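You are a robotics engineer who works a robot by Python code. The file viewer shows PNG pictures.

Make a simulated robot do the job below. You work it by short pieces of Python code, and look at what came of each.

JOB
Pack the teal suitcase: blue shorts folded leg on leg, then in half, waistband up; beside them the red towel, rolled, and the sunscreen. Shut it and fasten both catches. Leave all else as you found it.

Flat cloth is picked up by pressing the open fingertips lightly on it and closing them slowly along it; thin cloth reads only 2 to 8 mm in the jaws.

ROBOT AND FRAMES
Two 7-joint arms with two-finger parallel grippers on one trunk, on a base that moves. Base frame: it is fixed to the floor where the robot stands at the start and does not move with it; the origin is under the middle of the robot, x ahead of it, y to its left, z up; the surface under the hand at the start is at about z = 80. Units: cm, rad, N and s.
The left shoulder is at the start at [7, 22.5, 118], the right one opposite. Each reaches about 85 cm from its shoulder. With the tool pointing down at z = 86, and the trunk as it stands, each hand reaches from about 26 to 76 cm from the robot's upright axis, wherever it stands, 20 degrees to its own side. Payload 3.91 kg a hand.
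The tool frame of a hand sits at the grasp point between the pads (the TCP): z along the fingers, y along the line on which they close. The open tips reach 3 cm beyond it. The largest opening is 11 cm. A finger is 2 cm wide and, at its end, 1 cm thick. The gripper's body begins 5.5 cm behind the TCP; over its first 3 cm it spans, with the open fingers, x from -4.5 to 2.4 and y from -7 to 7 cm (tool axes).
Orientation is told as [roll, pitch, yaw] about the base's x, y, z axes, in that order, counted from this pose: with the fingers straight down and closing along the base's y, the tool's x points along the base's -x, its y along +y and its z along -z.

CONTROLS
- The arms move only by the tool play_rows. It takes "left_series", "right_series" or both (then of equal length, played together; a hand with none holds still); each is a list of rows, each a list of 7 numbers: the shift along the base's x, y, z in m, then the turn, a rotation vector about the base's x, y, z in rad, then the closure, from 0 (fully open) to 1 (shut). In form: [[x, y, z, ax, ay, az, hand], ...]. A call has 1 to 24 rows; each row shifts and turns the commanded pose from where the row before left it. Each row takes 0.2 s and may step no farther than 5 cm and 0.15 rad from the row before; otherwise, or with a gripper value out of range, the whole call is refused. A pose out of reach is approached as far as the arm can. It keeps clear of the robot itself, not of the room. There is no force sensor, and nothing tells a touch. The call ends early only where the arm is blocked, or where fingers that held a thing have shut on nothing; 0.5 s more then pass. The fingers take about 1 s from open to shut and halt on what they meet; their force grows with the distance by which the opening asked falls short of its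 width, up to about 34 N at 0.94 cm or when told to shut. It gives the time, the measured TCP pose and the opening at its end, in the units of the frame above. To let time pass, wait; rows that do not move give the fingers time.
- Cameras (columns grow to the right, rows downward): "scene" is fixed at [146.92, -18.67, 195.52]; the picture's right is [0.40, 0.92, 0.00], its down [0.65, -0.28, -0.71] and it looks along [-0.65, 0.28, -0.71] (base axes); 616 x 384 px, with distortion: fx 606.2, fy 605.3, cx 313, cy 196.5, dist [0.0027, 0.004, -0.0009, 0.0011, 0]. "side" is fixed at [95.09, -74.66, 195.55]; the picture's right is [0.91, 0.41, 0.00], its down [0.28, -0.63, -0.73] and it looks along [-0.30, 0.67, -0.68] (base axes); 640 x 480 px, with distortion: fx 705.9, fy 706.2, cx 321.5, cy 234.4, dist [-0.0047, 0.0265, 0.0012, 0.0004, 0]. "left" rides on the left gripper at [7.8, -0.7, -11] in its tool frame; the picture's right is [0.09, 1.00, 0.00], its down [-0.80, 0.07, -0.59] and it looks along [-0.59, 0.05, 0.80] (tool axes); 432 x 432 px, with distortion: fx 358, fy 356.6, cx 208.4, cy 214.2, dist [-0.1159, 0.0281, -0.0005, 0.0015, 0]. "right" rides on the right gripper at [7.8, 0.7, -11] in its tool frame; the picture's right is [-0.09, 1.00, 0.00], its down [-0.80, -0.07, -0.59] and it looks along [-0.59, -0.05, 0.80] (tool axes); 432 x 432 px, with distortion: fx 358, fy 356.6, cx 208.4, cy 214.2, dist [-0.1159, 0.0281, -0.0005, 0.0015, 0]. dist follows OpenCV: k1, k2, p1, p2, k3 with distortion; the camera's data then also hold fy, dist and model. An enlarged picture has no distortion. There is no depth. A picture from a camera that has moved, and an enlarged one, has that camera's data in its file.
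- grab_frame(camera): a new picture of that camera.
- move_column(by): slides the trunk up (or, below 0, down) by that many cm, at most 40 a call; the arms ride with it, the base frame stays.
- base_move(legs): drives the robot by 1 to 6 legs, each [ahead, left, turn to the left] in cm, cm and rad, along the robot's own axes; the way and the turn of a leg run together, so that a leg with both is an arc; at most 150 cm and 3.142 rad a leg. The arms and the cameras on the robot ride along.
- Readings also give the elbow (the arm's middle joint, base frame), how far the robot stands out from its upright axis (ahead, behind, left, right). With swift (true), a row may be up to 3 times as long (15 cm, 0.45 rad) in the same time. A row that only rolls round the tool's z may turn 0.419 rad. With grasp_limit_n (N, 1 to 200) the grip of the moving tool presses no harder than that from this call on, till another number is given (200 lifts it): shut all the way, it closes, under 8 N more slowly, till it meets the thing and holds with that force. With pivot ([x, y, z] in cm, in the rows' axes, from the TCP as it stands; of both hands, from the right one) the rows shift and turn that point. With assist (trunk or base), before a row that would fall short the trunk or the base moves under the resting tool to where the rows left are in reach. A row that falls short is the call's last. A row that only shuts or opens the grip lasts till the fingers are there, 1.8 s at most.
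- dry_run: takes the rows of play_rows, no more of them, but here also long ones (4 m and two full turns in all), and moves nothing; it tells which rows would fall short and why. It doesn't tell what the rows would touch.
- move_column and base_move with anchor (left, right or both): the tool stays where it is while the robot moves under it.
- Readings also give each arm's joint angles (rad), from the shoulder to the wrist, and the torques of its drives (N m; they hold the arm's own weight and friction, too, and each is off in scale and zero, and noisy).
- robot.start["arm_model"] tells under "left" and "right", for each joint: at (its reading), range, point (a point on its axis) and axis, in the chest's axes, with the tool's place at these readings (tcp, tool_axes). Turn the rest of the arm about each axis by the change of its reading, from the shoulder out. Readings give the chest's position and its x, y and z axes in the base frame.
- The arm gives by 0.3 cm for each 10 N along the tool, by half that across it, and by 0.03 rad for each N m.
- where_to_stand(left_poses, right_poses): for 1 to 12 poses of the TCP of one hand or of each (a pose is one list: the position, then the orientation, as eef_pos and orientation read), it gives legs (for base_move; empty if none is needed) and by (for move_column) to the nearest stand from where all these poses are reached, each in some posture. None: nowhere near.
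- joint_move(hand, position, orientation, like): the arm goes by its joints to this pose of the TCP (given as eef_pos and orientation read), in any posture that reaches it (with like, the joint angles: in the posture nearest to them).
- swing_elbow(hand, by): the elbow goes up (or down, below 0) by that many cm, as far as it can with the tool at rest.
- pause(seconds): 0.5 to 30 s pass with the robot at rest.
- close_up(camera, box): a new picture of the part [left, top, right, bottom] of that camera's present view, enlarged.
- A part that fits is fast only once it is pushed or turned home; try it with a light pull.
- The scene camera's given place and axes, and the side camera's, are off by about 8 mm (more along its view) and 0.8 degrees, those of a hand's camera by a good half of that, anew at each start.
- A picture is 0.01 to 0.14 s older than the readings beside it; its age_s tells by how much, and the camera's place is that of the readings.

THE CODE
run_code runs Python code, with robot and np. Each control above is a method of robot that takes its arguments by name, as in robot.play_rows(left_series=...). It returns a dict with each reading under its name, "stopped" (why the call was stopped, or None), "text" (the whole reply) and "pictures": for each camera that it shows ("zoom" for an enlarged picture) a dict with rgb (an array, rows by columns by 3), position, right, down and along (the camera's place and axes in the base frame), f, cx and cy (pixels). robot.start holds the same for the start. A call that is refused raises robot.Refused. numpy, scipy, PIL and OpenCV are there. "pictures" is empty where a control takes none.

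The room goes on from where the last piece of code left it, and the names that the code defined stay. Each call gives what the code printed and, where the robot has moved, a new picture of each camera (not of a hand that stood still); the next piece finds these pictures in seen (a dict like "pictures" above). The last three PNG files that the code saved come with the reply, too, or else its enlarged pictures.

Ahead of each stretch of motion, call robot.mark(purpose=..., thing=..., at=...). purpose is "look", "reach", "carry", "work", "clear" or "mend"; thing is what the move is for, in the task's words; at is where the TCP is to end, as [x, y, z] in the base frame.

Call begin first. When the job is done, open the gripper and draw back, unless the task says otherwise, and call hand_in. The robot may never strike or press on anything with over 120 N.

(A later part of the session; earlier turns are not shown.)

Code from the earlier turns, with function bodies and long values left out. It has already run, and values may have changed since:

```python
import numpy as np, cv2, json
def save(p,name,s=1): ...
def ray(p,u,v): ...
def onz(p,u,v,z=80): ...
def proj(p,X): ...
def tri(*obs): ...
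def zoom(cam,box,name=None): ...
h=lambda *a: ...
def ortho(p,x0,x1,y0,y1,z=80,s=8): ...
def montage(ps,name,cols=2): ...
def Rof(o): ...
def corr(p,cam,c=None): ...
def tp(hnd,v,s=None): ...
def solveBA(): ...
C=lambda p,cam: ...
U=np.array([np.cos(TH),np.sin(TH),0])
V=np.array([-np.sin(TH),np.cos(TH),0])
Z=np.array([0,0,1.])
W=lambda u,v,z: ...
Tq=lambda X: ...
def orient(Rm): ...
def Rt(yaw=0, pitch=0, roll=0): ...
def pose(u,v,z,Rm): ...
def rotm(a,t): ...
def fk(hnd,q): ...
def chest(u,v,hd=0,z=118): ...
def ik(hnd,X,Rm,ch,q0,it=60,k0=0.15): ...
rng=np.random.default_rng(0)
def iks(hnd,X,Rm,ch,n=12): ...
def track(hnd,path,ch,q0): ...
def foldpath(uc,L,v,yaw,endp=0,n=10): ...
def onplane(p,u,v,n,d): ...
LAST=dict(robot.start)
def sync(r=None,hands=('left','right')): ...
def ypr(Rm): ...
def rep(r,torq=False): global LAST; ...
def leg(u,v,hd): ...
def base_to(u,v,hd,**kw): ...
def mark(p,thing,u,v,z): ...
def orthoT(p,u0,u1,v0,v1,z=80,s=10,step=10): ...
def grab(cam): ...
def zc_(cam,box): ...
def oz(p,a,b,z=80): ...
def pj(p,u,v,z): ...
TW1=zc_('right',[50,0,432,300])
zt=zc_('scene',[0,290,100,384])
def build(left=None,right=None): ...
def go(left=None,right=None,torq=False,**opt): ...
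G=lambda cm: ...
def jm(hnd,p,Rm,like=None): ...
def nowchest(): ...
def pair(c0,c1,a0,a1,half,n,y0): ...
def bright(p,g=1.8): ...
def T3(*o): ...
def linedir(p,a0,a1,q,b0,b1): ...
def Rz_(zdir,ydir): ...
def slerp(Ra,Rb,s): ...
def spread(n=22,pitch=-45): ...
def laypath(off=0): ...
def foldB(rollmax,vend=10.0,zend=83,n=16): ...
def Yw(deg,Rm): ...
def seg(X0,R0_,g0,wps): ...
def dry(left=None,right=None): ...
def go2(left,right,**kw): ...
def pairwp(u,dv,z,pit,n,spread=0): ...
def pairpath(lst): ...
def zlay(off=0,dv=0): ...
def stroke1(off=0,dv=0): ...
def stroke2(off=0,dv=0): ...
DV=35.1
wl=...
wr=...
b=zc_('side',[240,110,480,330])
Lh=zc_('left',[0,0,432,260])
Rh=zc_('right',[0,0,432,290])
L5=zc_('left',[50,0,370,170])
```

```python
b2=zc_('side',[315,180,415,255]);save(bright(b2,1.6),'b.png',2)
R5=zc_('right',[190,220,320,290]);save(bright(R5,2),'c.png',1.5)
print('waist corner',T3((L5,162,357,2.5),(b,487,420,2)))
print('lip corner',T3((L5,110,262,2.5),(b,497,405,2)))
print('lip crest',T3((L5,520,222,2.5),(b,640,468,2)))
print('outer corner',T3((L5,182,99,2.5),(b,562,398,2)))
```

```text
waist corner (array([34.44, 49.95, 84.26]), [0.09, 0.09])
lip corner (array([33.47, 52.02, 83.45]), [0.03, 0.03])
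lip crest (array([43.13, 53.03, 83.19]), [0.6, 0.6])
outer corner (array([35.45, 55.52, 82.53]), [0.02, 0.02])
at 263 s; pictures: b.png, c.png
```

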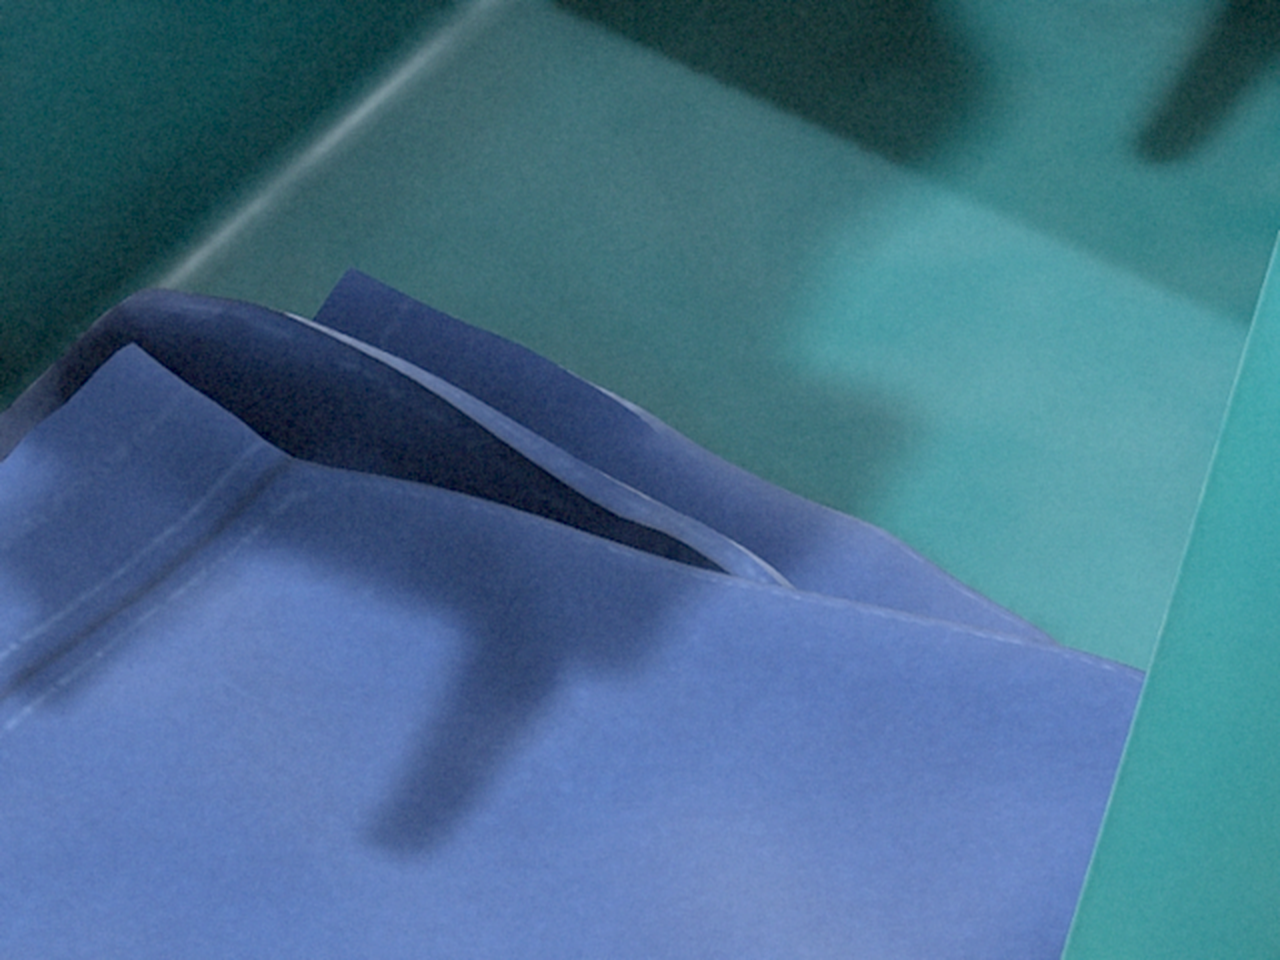

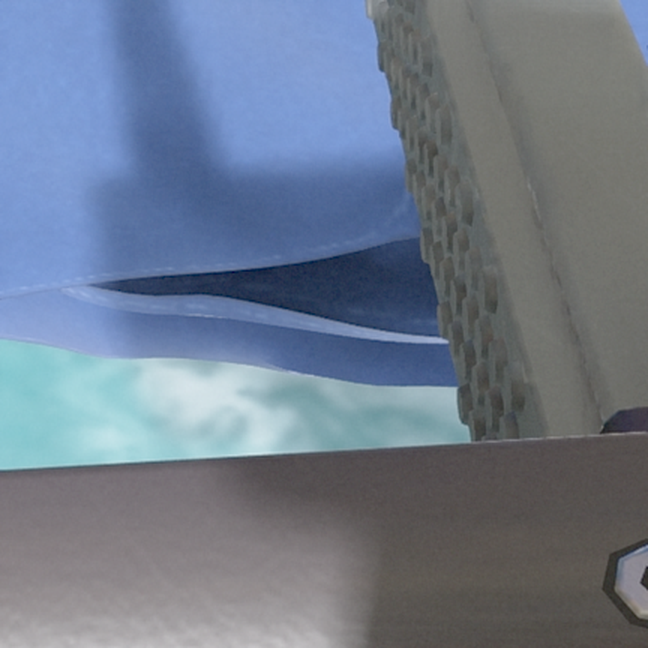

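```python
mark('reach','red towel',67,-38,104)
b0=LAST['robot x, y, heading']
r=robot.base_move(legs=[[2,-42,0],[24,-25,0]]);sync(r);rep(r)
Lh=zc_('left',[0,0,432,260]);Rh=zc_('right',[0,0,432,290]);a=zc_('scene',[0,280,130,384])
save(Lh,'a.png',2);save(Rh,'b.png',2);save(a,'c.png',2)
```

```text
L uvz [ 67.73 -14.6  103.97] ypr [-89.2 -10.    0.1] gap 5.02 err [0. 0. 0.] q [ 1.47  0.28 -1.67  1.2  -1.31 -0.19  0.9 ] elb [ 45.   7. 135.]
R uvz [ 68.09 -35.6  103.98] ypr [91.  -9.9  0.5] gap 4.99 err [0. 0. 0.] q [ 0.52 -0.18  0.14  1.4  -0.97 -1.82 -0.68] elb [ 32. -39. 113.]
t 268.6 base [  8.91 -22.05] 1.0 chest z 138.03
at 269 s; pictures: scene, right, left, side, a.png, b.png, c.png
```

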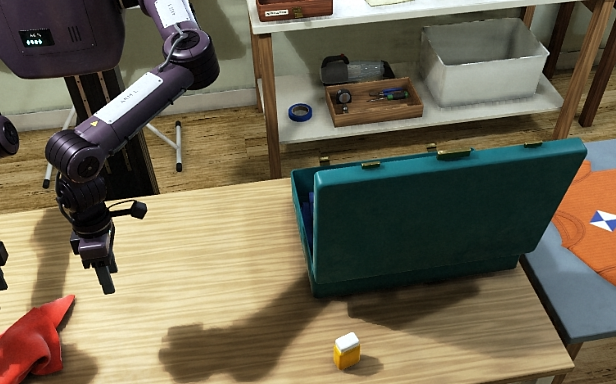

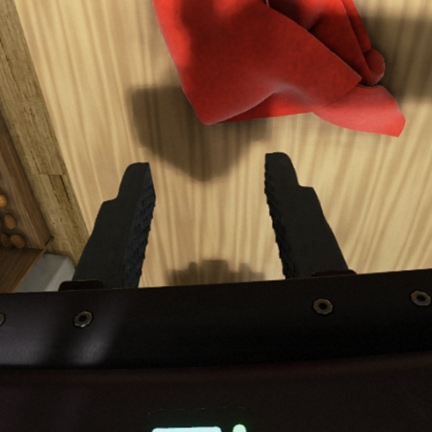

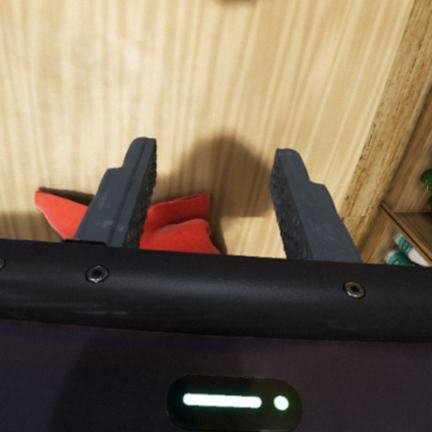

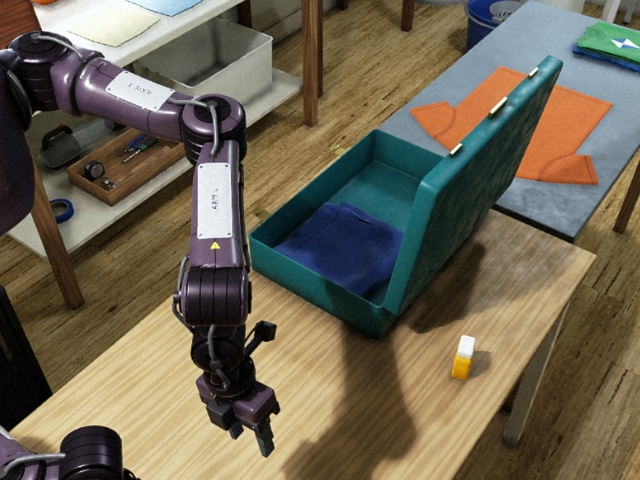

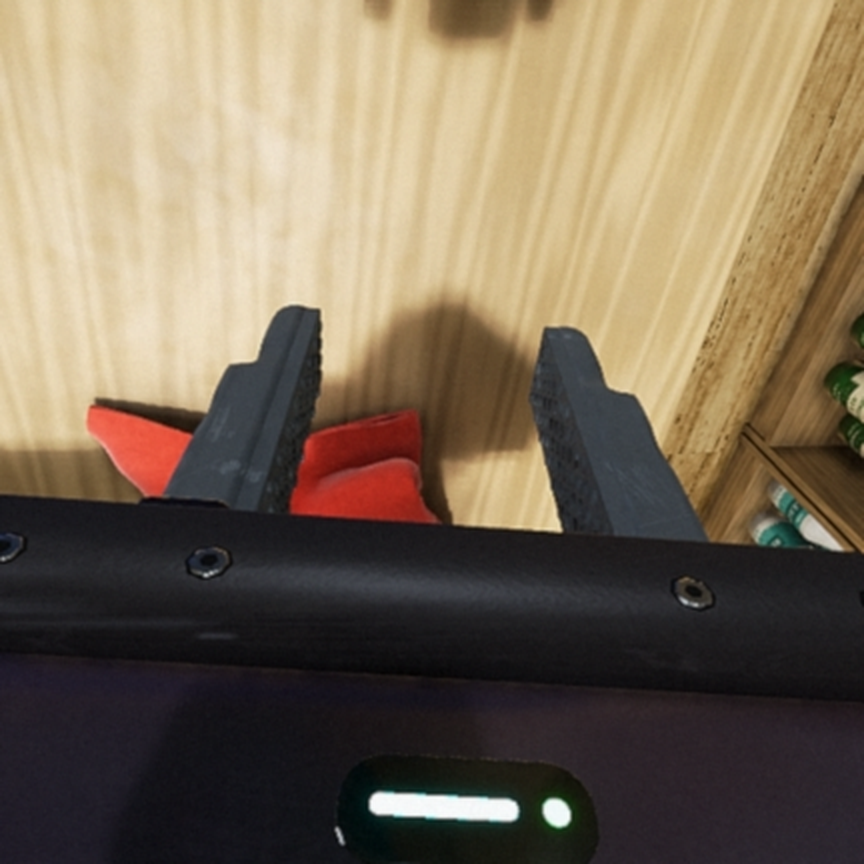

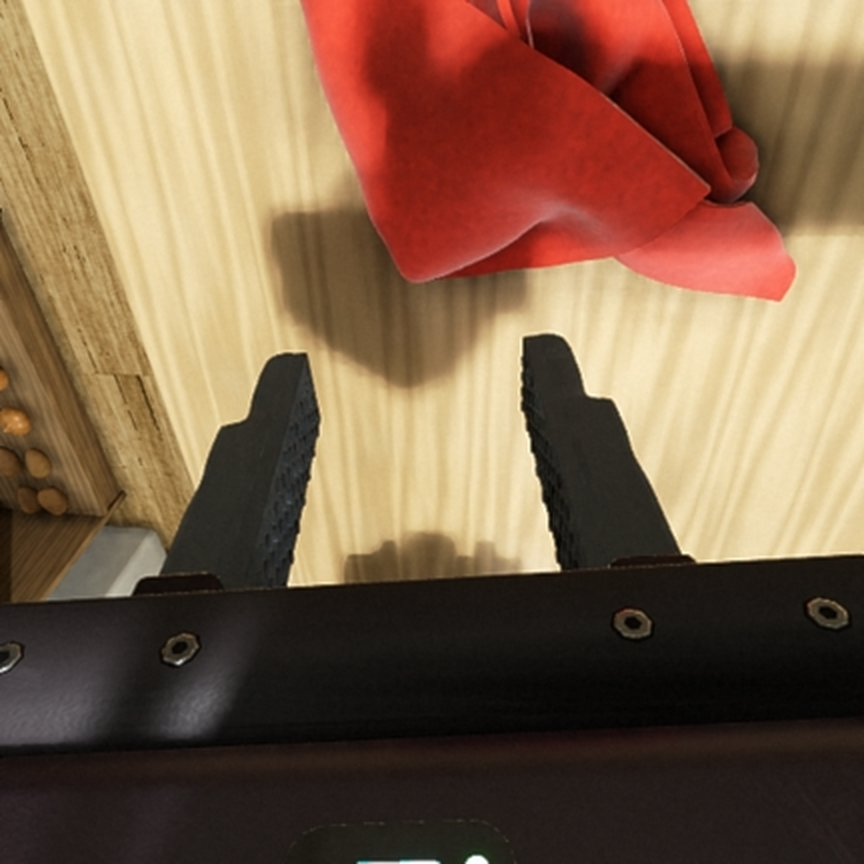

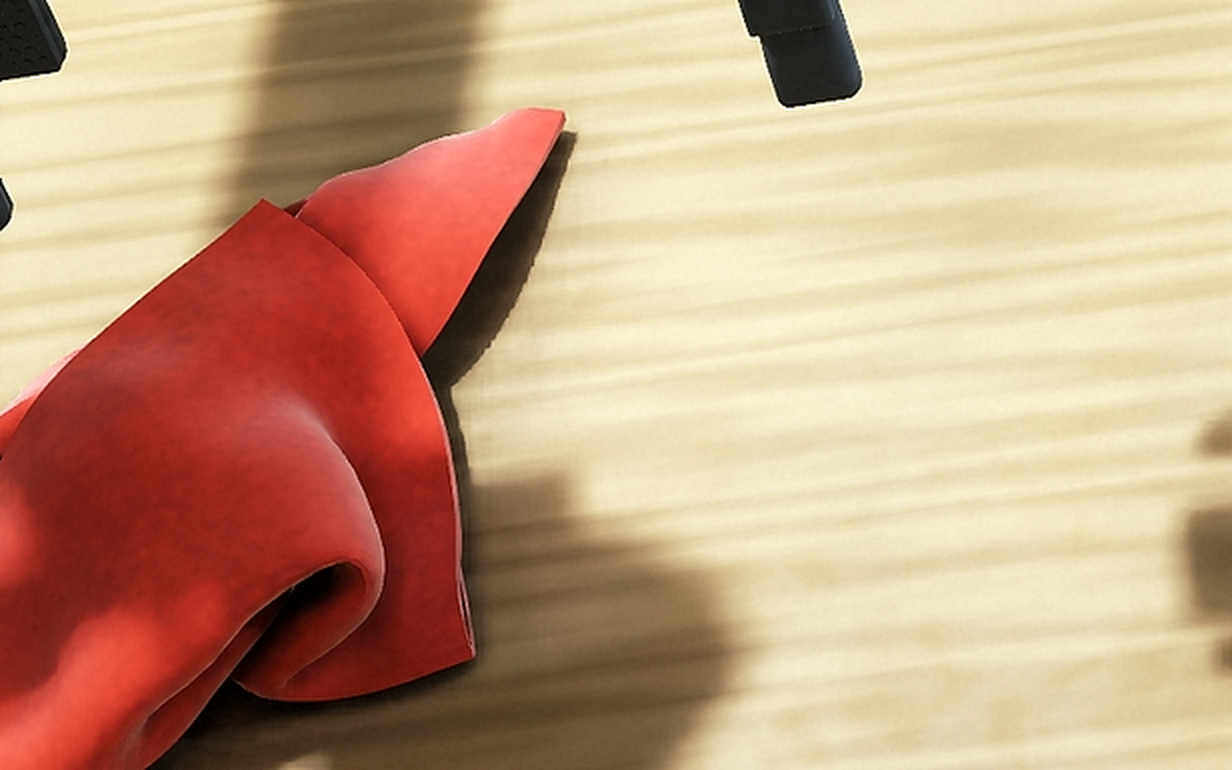

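```python
import inspect
Lh=zc_('left',[0,0,432,432]); Rh=zc_('right',[0,0,432,432]); a=zc_('scene',[0,280,130,384])
save(Lh,'L.png',2); save(Rh,'R.png',2); save(a,'a.png',2)
print(Lh['rgb'].shape,Rh['rgb'].shape,a['rgb'].shape)
```

```text
<lambda> (cm)
(432, 432, 3) (432, 432, 3) (385, 616, 3)
at 269 s; pictures: L.png, R.png, a.png
```

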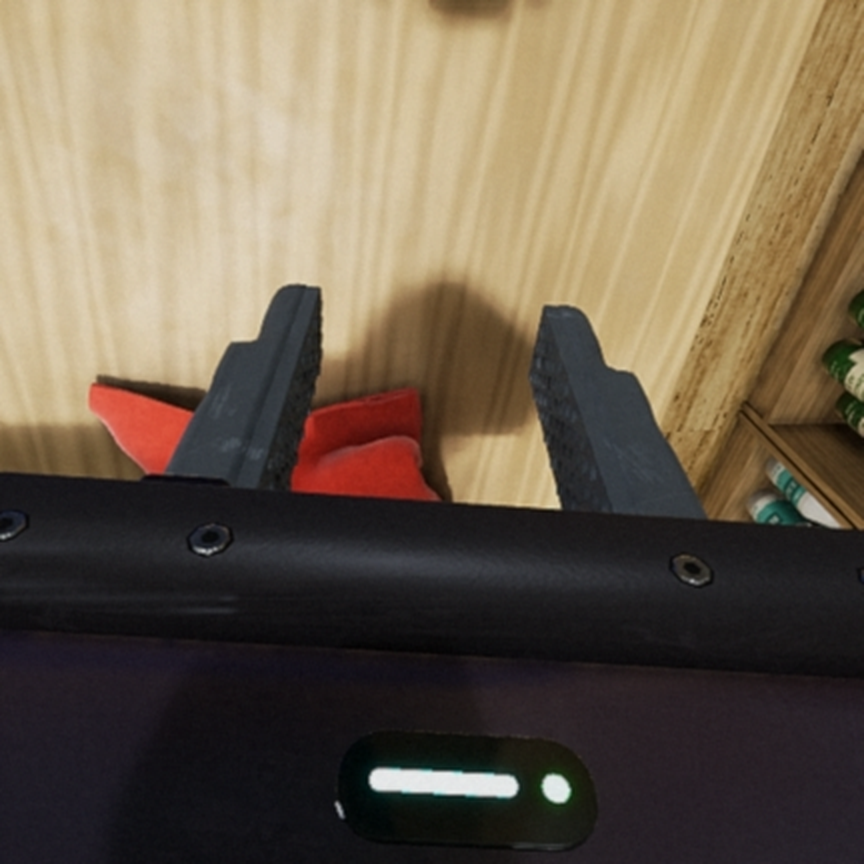

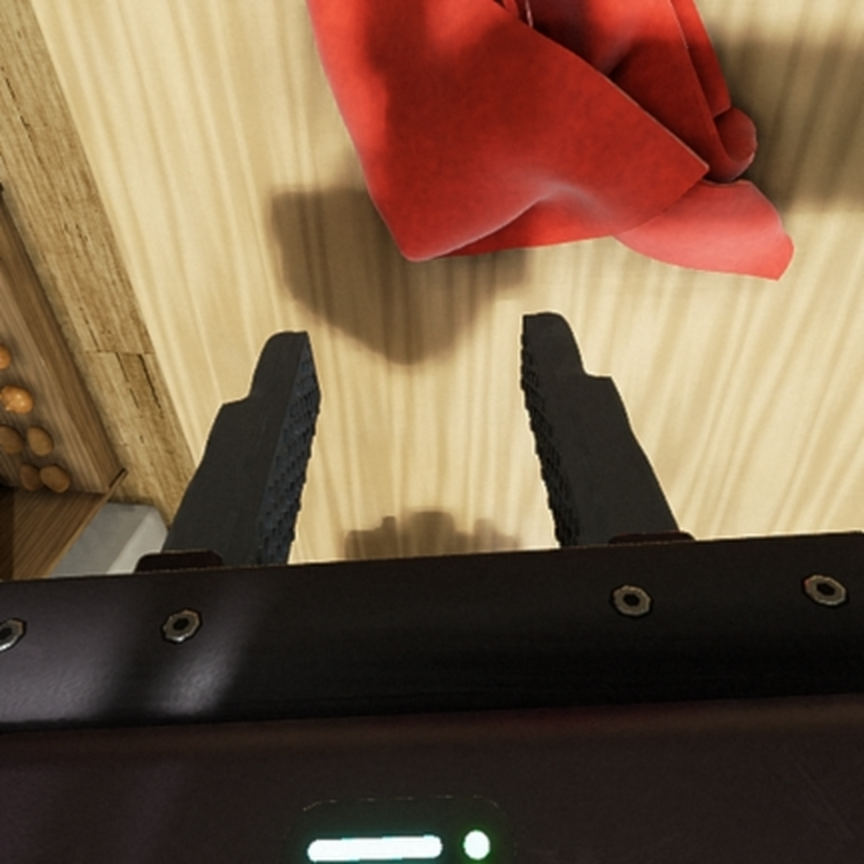

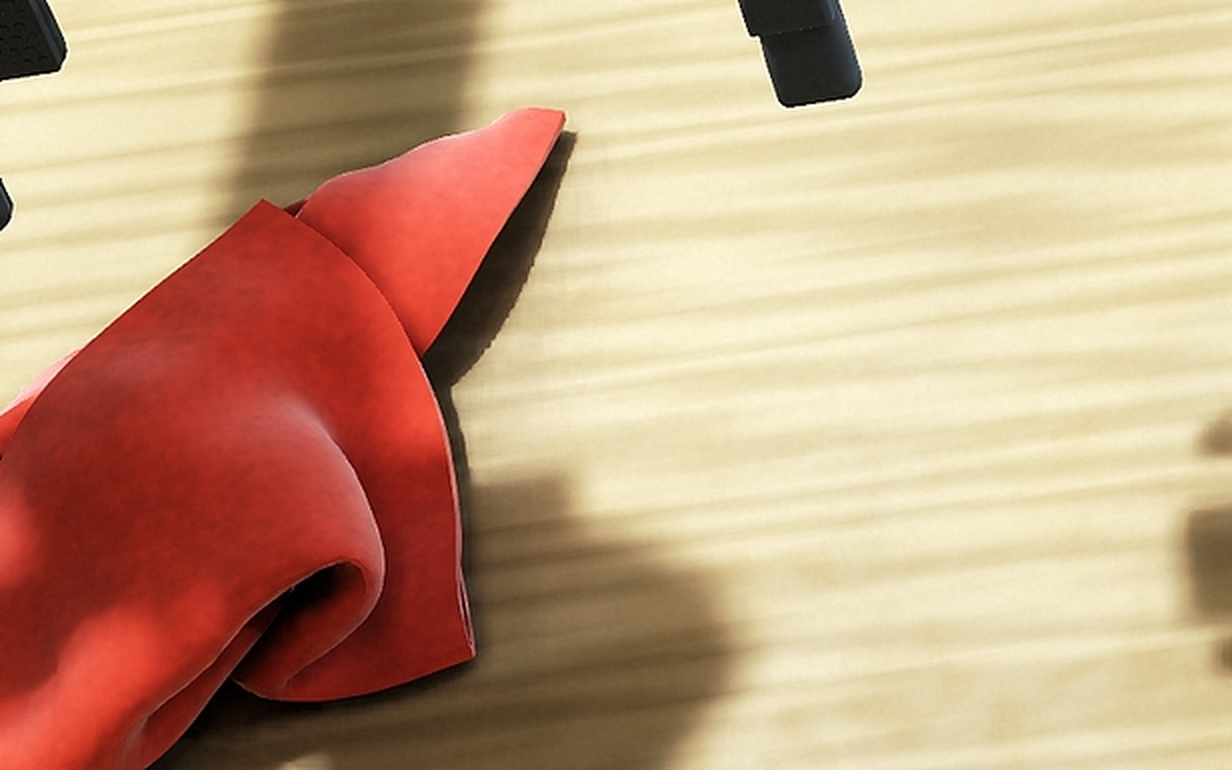

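```python
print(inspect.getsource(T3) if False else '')
print('tip',T3((Rh,780,279,2),(Lh,91,385,2),(a,565,115,2)))
print('tip R-a',T3((Rh,780,279,2),(a,565,115,2)))
print('top',T3((Rh,709,168,2),(a,263,200,2)))
print('far',T3((Lh,417,390,2),(a,473,657,2)))
print('Rfold', T3((Rh,415,260,2),(a,473,657,2)))
S=grab('scene'); D=grab('side')
save(S,'S.png',2); save(D,'D.png',1)
Rz=zc_('right',[130,0,432,170]); save(Rz,'Rz.png',2)
```

```text
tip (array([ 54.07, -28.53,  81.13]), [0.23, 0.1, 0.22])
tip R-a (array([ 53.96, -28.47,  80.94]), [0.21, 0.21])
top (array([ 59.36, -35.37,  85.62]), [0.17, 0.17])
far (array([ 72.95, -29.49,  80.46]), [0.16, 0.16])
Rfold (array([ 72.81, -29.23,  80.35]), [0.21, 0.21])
at 269 s; pictures: S.png, D.png, Rz.png
```

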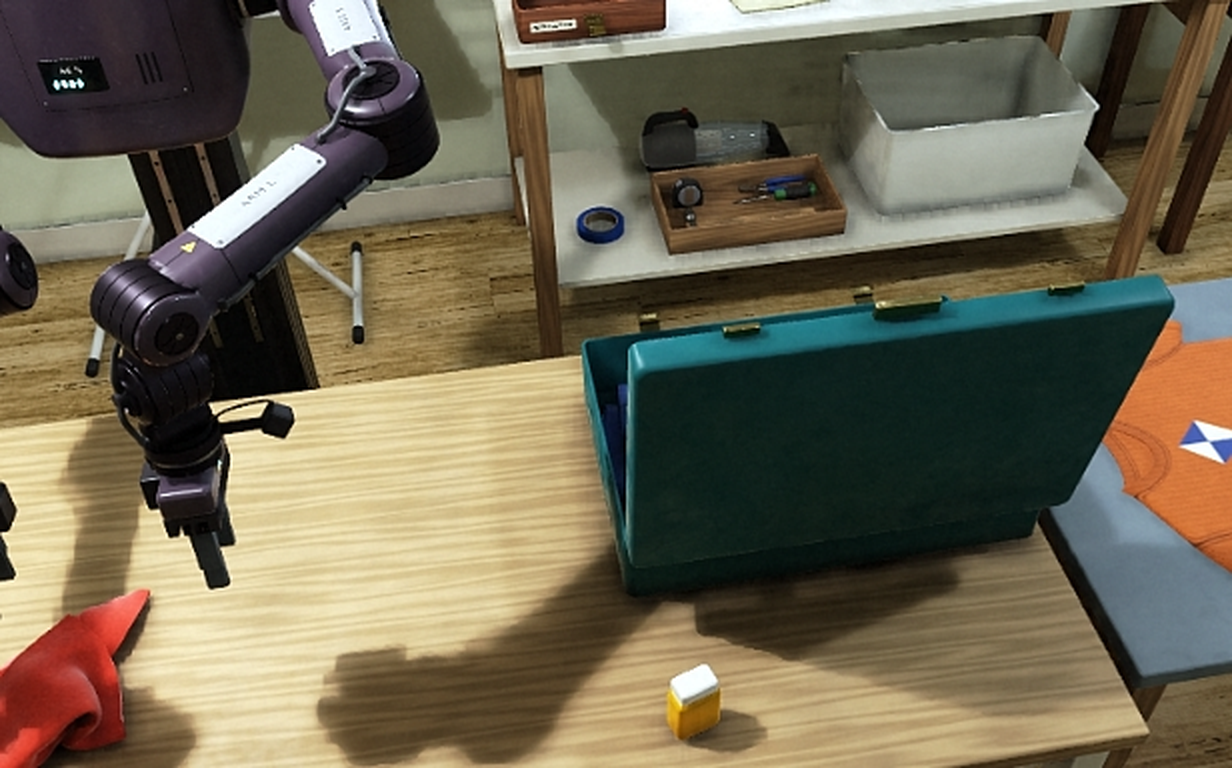

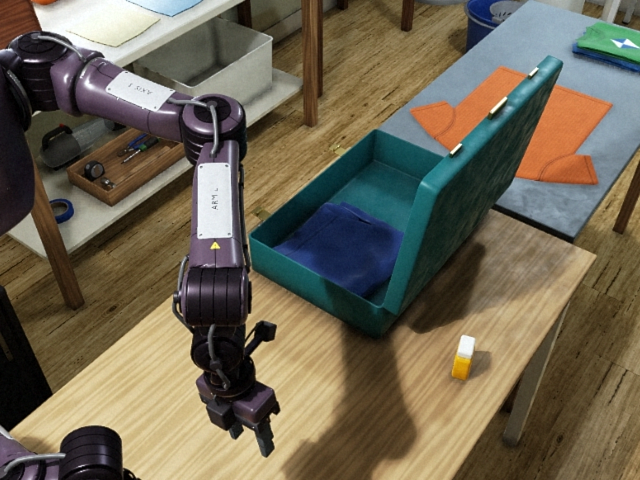

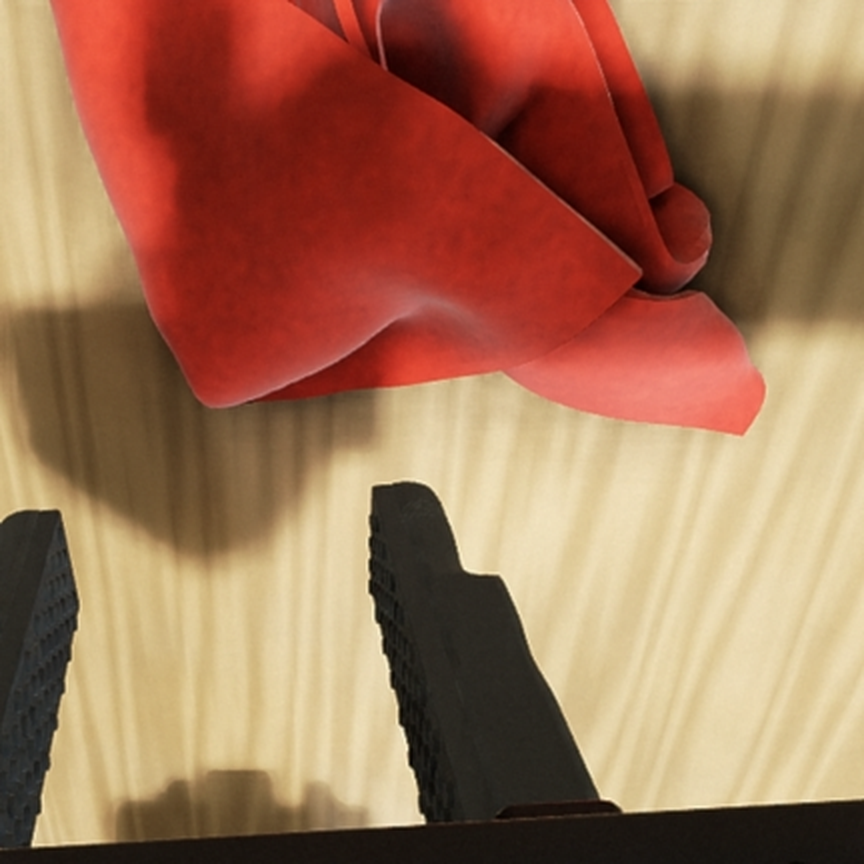

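```python
b=zc_('scene',[20,330,90,380]); save(bright(b,0.8) if False else b,'b.png',2)
c=zc_('left',[30,170,240,260]); save(c,'c.png',2)
d=zc_('scene',[10,285,90,335]); save(d,'d.png',2)
```

```text
at 269 s; pictures: b.png, c.png, d.png
```

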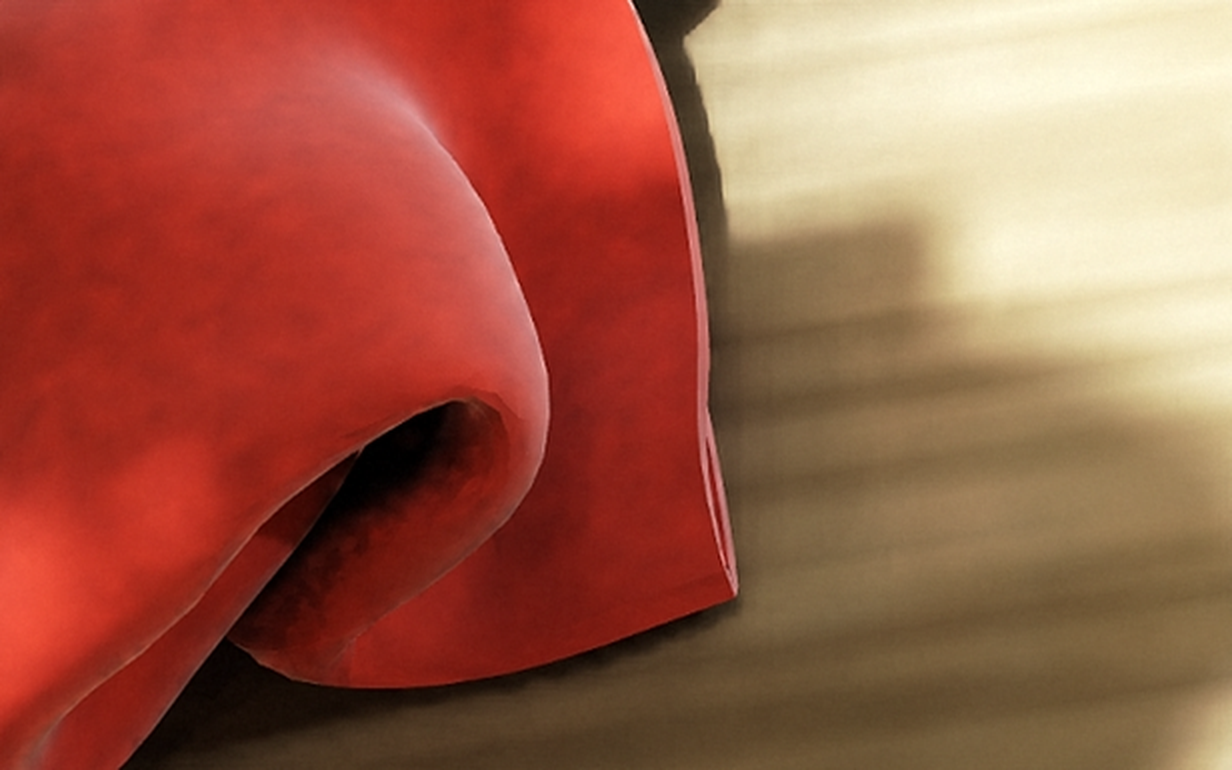

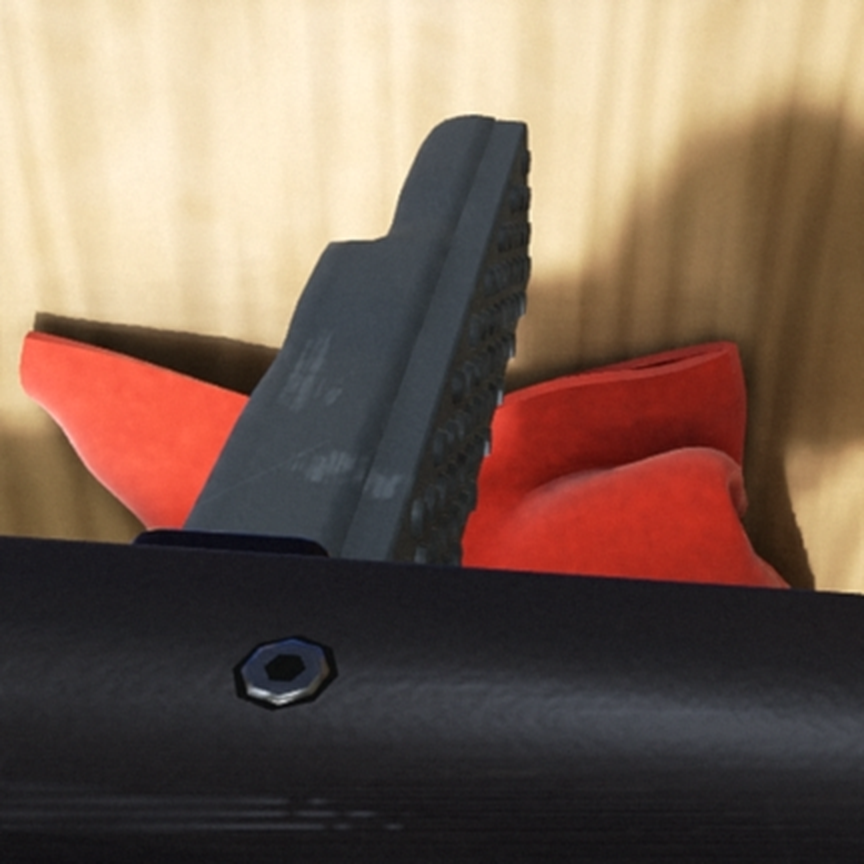

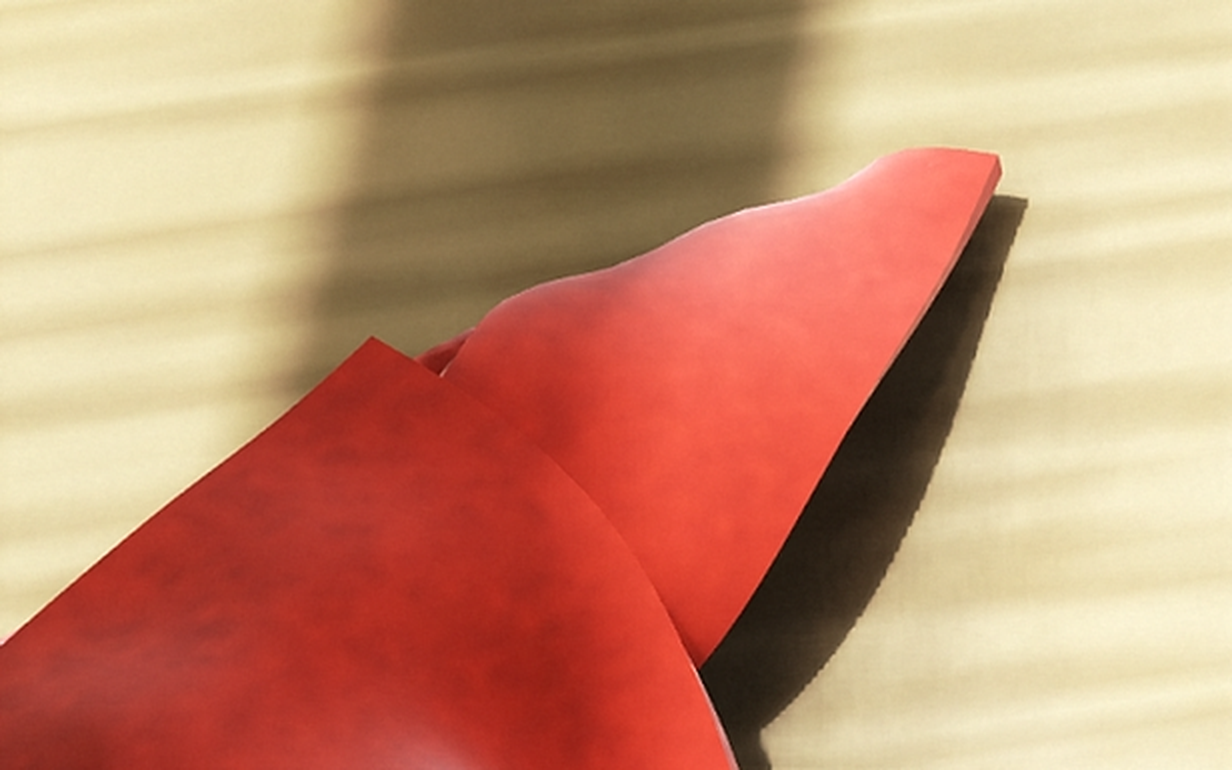

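```python
import os
res=[]
def redfrac(p):
    im=p['rgb'].astype(float); m=(im[...,0]>100)&(im[...,0]>2.2*im[...,1])&(im[...,0]>2.2*im[...,2]); return m.mean()
for k,v in list(globals().items()):
    if isinstance(v,dict) and 'rgb' in v: res.append((k,round(redfrac(v),3),np.round(Tq(np.array(v['position'])),0).tolist(),v['rgb'].shape))
    elif isinstance(v,dict):
        for k2,v2 in v.items():
            if isinstance(v2,dict) and 'rgb' in v2: res.append((k+'.'+str(k2),round(redfrac(v2),3),np.round(Tq(np.array(v2['position'])),0).tolist(),v2['rgb'].shape))
for r_ in sorted(res,key=lambda x:-x[1])[:25]: print(r_)
print(sorted(os.listdir('.'))[:100])
```

```text
('b', np.float64(0.446), [147.0, 14.0, 196.0], (385, 616, 3))
('d', np.float64(0.3), [147.0, 14.0, 196.0], (385, 616, 3))
('Rz', np.float64(0.257), [66.0, -44.0, 115.0], (432, 432, 3))
('a', np.float64(0.203), [147.0, 14.0, 196.0], (385, 616, 3))
('zt', np.float64(0.194), [147.0, 14.0, 196.0], (385, 616, 3))
('TW1', np.float64(0.19), [53.0, -43.0, 110.0], (432, 432, 3))
('Rh', np.float64(0.112), [66.0, -44.0, 115.0], (432, 432, 3))
('c', np.float64(0.099), [65.0, -7.0, 115.0], (432, 432, 3))
('z3', np.float64(0.098), [147.0, 14.0, 196.0], (385, 616, 3))
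('seen.right', np.float64(0.091), [66.0, -44.0, 115.0], (432, 432, 3))
('R1', np.float64(0.072), [53.0, -43.0, 110.0], (432, 432, 3))
('seen.left', np.float64(0.023), [65.0, -7.0, 115.0], (432, 432, 3))
('P0.right', np.float64(0.02), [39.0, -23.0, 110.0], (432, 432, 3))
('R0', np.float64(0.02), [39.0, -23.0, 110.0], (432, 432, 3))
('Lh', np.float64(0.02), [65.0, -7.0, 115.0], (432, 432, 3))
('zg', np.float64(0.016), [39.0, -23.0, 110.0], (432, 432, 3))
('seen.scene', np.float64(0.014), [147.0, 14.0, 196.0], (384, 616, 3))
('S', np.float64(0.014), [147.0, 14.0, 196.0], (384, 616, 3))
('R3', np.float64(0.013), [47.0, -32.0, 117.0], (432, 432, 3))
('Ss', np.float64(0.012), [147.0, 14.0, 196.0], (384, 616, 3))
('S3', np.float64(0.011), [147.0, 14.0, 196.0], (384, 616, 3))
('P0.scene', np.float64(0.01), [147.0, 14.0, 196.0], (384, 616, 3))
('Sc', np.float64(0.01), [147.0, 14.0, 196.0], (384, 616, 3))
('S4', np.float64(0.001), [147.0, 14.0, 196.0], (385, 616, 3))
('seen.side', np.float64(0.0), [109.0, -52.0, 196.0], (480, 640, 3))
['.link', '.mark', '.new', '.shown', 'D.png', 'L.png', 'R.png', 'Rz.png', 'S.png', 'a.png', 'b.png', 'c.png', 'd.png', 'm.png', 'now.json', 'o1.png', 'o2.png', 'o3.png', 'pics', 'printed.txt', 'scene.png', 'side.png', 'z1.png', 'z2.png', 'z3.png']
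at 269 s; pictures: none, as the robot has not moved
```

```python
save(TW1,'tw1.png',2); save(zt,'zt.png',2); save(grab('right'),'r.png',2)
```

```text
at 269 s; pictures: tw1.png, zt.png, r.png
```

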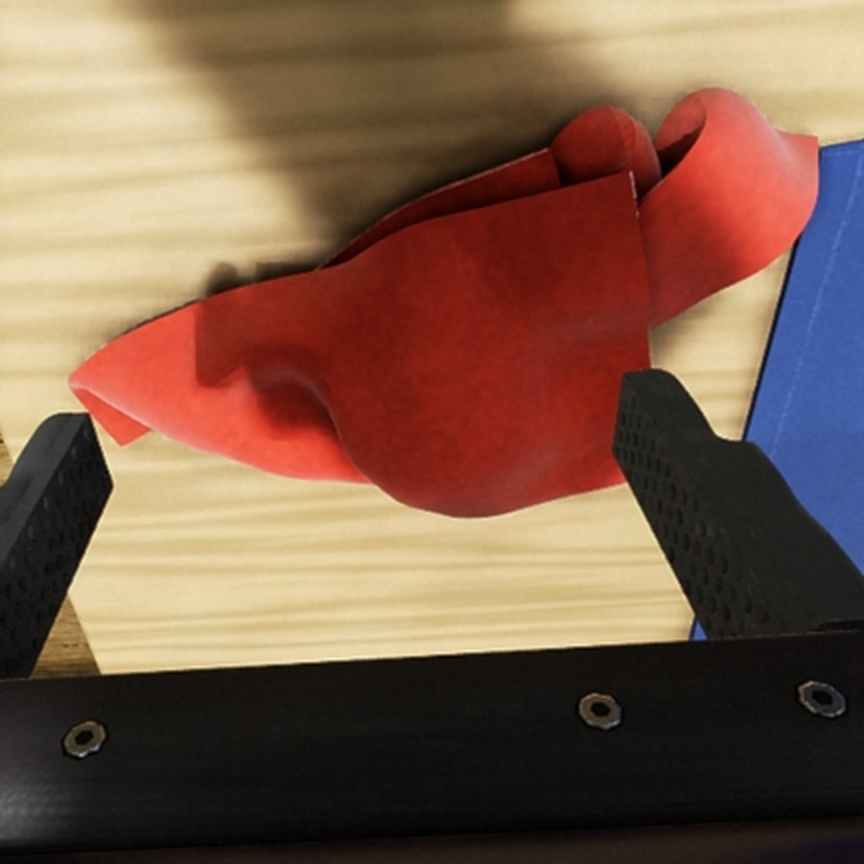

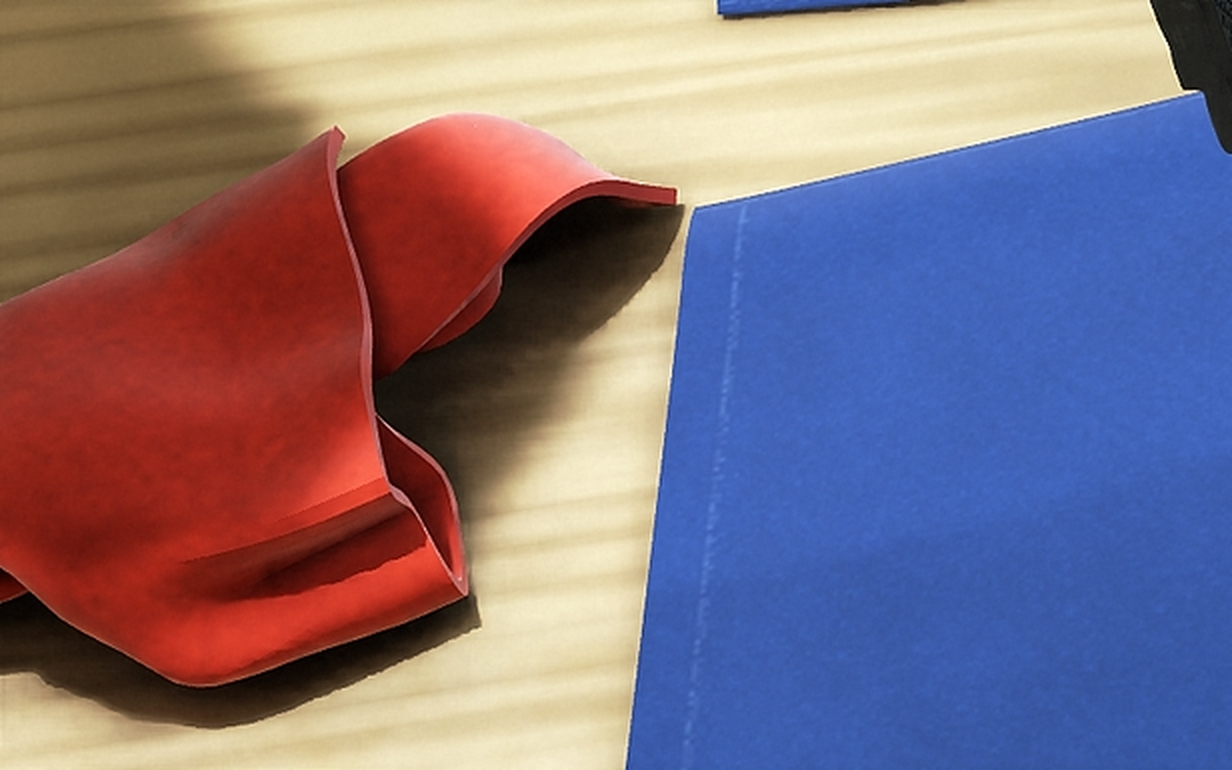

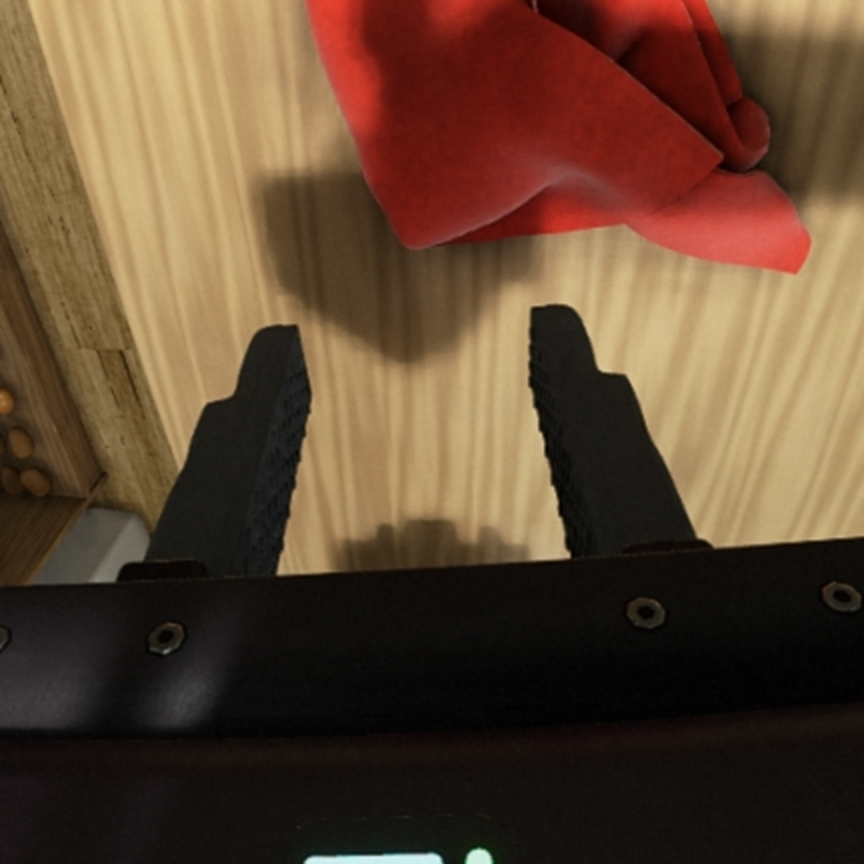

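```python
am=robot.start['arm_model']
for h in ['left','right']:
    m=am[h]
    print(h, {k:(v if k!='joints' else None) for k,v in m.items()} if isinstance(m,dict) else m)
    if isinstance(m,dict) and 'joints' in m:
        for j in m['joints']: print(j)
import dis
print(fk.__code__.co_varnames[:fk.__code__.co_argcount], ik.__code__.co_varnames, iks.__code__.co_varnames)
print(nowchest())
print(LAST.keys())
```

```text
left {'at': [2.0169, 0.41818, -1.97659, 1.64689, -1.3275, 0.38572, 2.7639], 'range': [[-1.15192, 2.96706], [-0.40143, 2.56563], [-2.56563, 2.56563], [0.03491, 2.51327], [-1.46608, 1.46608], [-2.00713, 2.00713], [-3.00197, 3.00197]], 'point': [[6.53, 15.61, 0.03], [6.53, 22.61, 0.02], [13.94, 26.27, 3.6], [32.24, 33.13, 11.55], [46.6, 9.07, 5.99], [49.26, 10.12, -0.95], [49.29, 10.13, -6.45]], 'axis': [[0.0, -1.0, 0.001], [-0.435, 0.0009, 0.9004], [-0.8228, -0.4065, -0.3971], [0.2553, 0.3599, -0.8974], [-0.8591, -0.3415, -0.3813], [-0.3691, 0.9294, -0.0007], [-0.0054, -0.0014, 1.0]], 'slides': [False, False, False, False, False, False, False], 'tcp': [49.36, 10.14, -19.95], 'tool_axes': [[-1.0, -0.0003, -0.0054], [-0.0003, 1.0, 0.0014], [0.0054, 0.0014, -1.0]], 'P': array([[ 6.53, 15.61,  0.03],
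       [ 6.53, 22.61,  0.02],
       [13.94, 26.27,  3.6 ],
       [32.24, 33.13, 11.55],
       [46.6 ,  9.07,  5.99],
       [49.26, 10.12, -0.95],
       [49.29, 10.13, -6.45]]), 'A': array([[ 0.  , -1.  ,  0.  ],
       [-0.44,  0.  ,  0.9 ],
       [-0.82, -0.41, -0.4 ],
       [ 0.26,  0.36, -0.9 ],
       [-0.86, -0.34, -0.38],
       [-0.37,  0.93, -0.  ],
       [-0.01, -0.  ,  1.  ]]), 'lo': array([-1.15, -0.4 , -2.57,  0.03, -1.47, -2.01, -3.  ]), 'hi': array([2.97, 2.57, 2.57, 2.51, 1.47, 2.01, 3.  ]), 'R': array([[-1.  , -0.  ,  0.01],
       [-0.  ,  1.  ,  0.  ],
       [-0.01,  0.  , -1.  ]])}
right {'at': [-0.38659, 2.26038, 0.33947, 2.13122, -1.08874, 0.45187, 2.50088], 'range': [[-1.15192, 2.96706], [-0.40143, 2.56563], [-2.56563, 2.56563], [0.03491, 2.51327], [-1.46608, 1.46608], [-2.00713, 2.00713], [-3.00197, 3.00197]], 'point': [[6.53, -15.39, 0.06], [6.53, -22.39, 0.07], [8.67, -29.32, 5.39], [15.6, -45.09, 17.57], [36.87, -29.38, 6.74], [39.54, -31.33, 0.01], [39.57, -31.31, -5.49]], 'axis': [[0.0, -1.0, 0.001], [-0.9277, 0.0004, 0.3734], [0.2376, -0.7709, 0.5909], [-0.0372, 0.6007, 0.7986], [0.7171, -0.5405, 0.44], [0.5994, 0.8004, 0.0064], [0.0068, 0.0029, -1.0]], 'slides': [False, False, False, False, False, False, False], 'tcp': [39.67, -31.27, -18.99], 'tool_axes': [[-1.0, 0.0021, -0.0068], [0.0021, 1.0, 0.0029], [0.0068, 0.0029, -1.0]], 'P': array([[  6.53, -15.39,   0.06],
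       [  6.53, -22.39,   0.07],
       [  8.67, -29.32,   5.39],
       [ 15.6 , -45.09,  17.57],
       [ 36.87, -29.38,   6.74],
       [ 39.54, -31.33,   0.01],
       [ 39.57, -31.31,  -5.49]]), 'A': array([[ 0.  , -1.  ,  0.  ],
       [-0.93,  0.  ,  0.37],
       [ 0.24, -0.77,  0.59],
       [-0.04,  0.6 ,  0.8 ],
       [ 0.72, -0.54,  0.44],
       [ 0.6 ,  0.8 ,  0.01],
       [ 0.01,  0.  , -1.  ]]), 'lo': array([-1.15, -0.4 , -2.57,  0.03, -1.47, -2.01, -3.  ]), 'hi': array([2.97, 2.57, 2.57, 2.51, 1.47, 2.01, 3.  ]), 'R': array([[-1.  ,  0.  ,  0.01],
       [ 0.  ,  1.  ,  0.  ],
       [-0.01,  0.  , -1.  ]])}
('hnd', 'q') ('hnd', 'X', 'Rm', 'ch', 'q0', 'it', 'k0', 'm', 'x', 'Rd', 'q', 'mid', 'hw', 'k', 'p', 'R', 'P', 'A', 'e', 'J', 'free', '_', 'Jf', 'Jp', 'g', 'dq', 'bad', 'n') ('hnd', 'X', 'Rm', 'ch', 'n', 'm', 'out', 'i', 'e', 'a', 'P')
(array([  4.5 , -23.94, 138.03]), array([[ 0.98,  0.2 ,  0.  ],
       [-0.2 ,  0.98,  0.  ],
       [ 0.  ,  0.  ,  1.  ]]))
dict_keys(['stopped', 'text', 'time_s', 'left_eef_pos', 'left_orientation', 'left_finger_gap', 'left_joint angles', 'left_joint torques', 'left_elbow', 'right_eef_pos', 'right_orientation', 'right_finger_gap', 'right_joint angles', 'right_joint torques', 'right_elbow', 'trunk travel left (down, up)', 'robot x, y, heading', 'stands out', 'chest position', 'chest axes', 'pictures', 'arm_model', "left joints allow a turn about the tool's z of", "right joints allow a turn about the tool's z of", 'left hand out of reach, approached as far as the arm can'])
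at 269 s; pictures: none, as the robot has not moved
```

```python
def Rax(h,phi,tilt=0,yaw=0):
    # inward pointing tool; phi = rotation about +v from camera-up (deg); tilt down (deg) applied AFTER phi (fixed in the world)
    s=-1 if h=='left' else 1
    z=s*V; x=Z.copy(); y=np.cross(z,x)
    R0=np.stack([x,y,z],1)
    return rotm(Z*np.radians(yaw))@rotm(U*np.radians(-s*tilt))@rotm(V*np.radians(phi))@R0
print(np.round(Rt(0),2)); print(np.round(Rax('left',0,20),2), V,U)
print(np.round(Rt(270,0,-70),2))
rng=np.random.default_rng(0)
def sols(h,X,Rm,ch,n=40):
    m=am[h]; out=[]
    for i in range(n):
        q0=m['lo']+(m['hi']-m['lo'])*rng.random(7)
        q,e,a_,P=ik(h,X,Rm,ch,q0,80,0.0)
        if e<0.1 and a_<0.01: out.append((q,P))
    return out
for (du,z,cz) in [(45,125,138),(45,110,130),(45,84,120),(35,84,125),(55,84,118)]:
    ch=chest(0,0,0,cz)
    o=sols('left',W(du,11.5,z),Rax('left',0,20 if z<90 else 0),ch)
    o.sort(key=lambda t:t[0][6])
    print(du,z,cz,len(o))
    for q,P in o[::max(1,len(o)//6)]+o[-1:]: print('   ',np.round(q,2))
```

```text
[[-0.98  0.22  0.  ]
 [ 0.22  0.98  0.  ]
 [ 0.    0.   -1.  ]]
Traceback (most recent call last):
  File "code100", line 7, in <module>
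    print(np.round(Rt(0),2)); print(np.round(Rax('left',0,20),2), V,U)
                                             ~~~^^^^^^^^^^^^^
  File "code100", line 6, in Rax
    return rotm(Z*np.radians(yaw))@rotm(U*np.radians(-s*tilt))@rotm(V*np.radians(phi))@R0
           ~~~~^^^^^^^^^^^^^^^^^^^
TypeError: rotm() missing 1 required positional argument: 't'
at 269 s; pictures: none, as the robot has not moved
```

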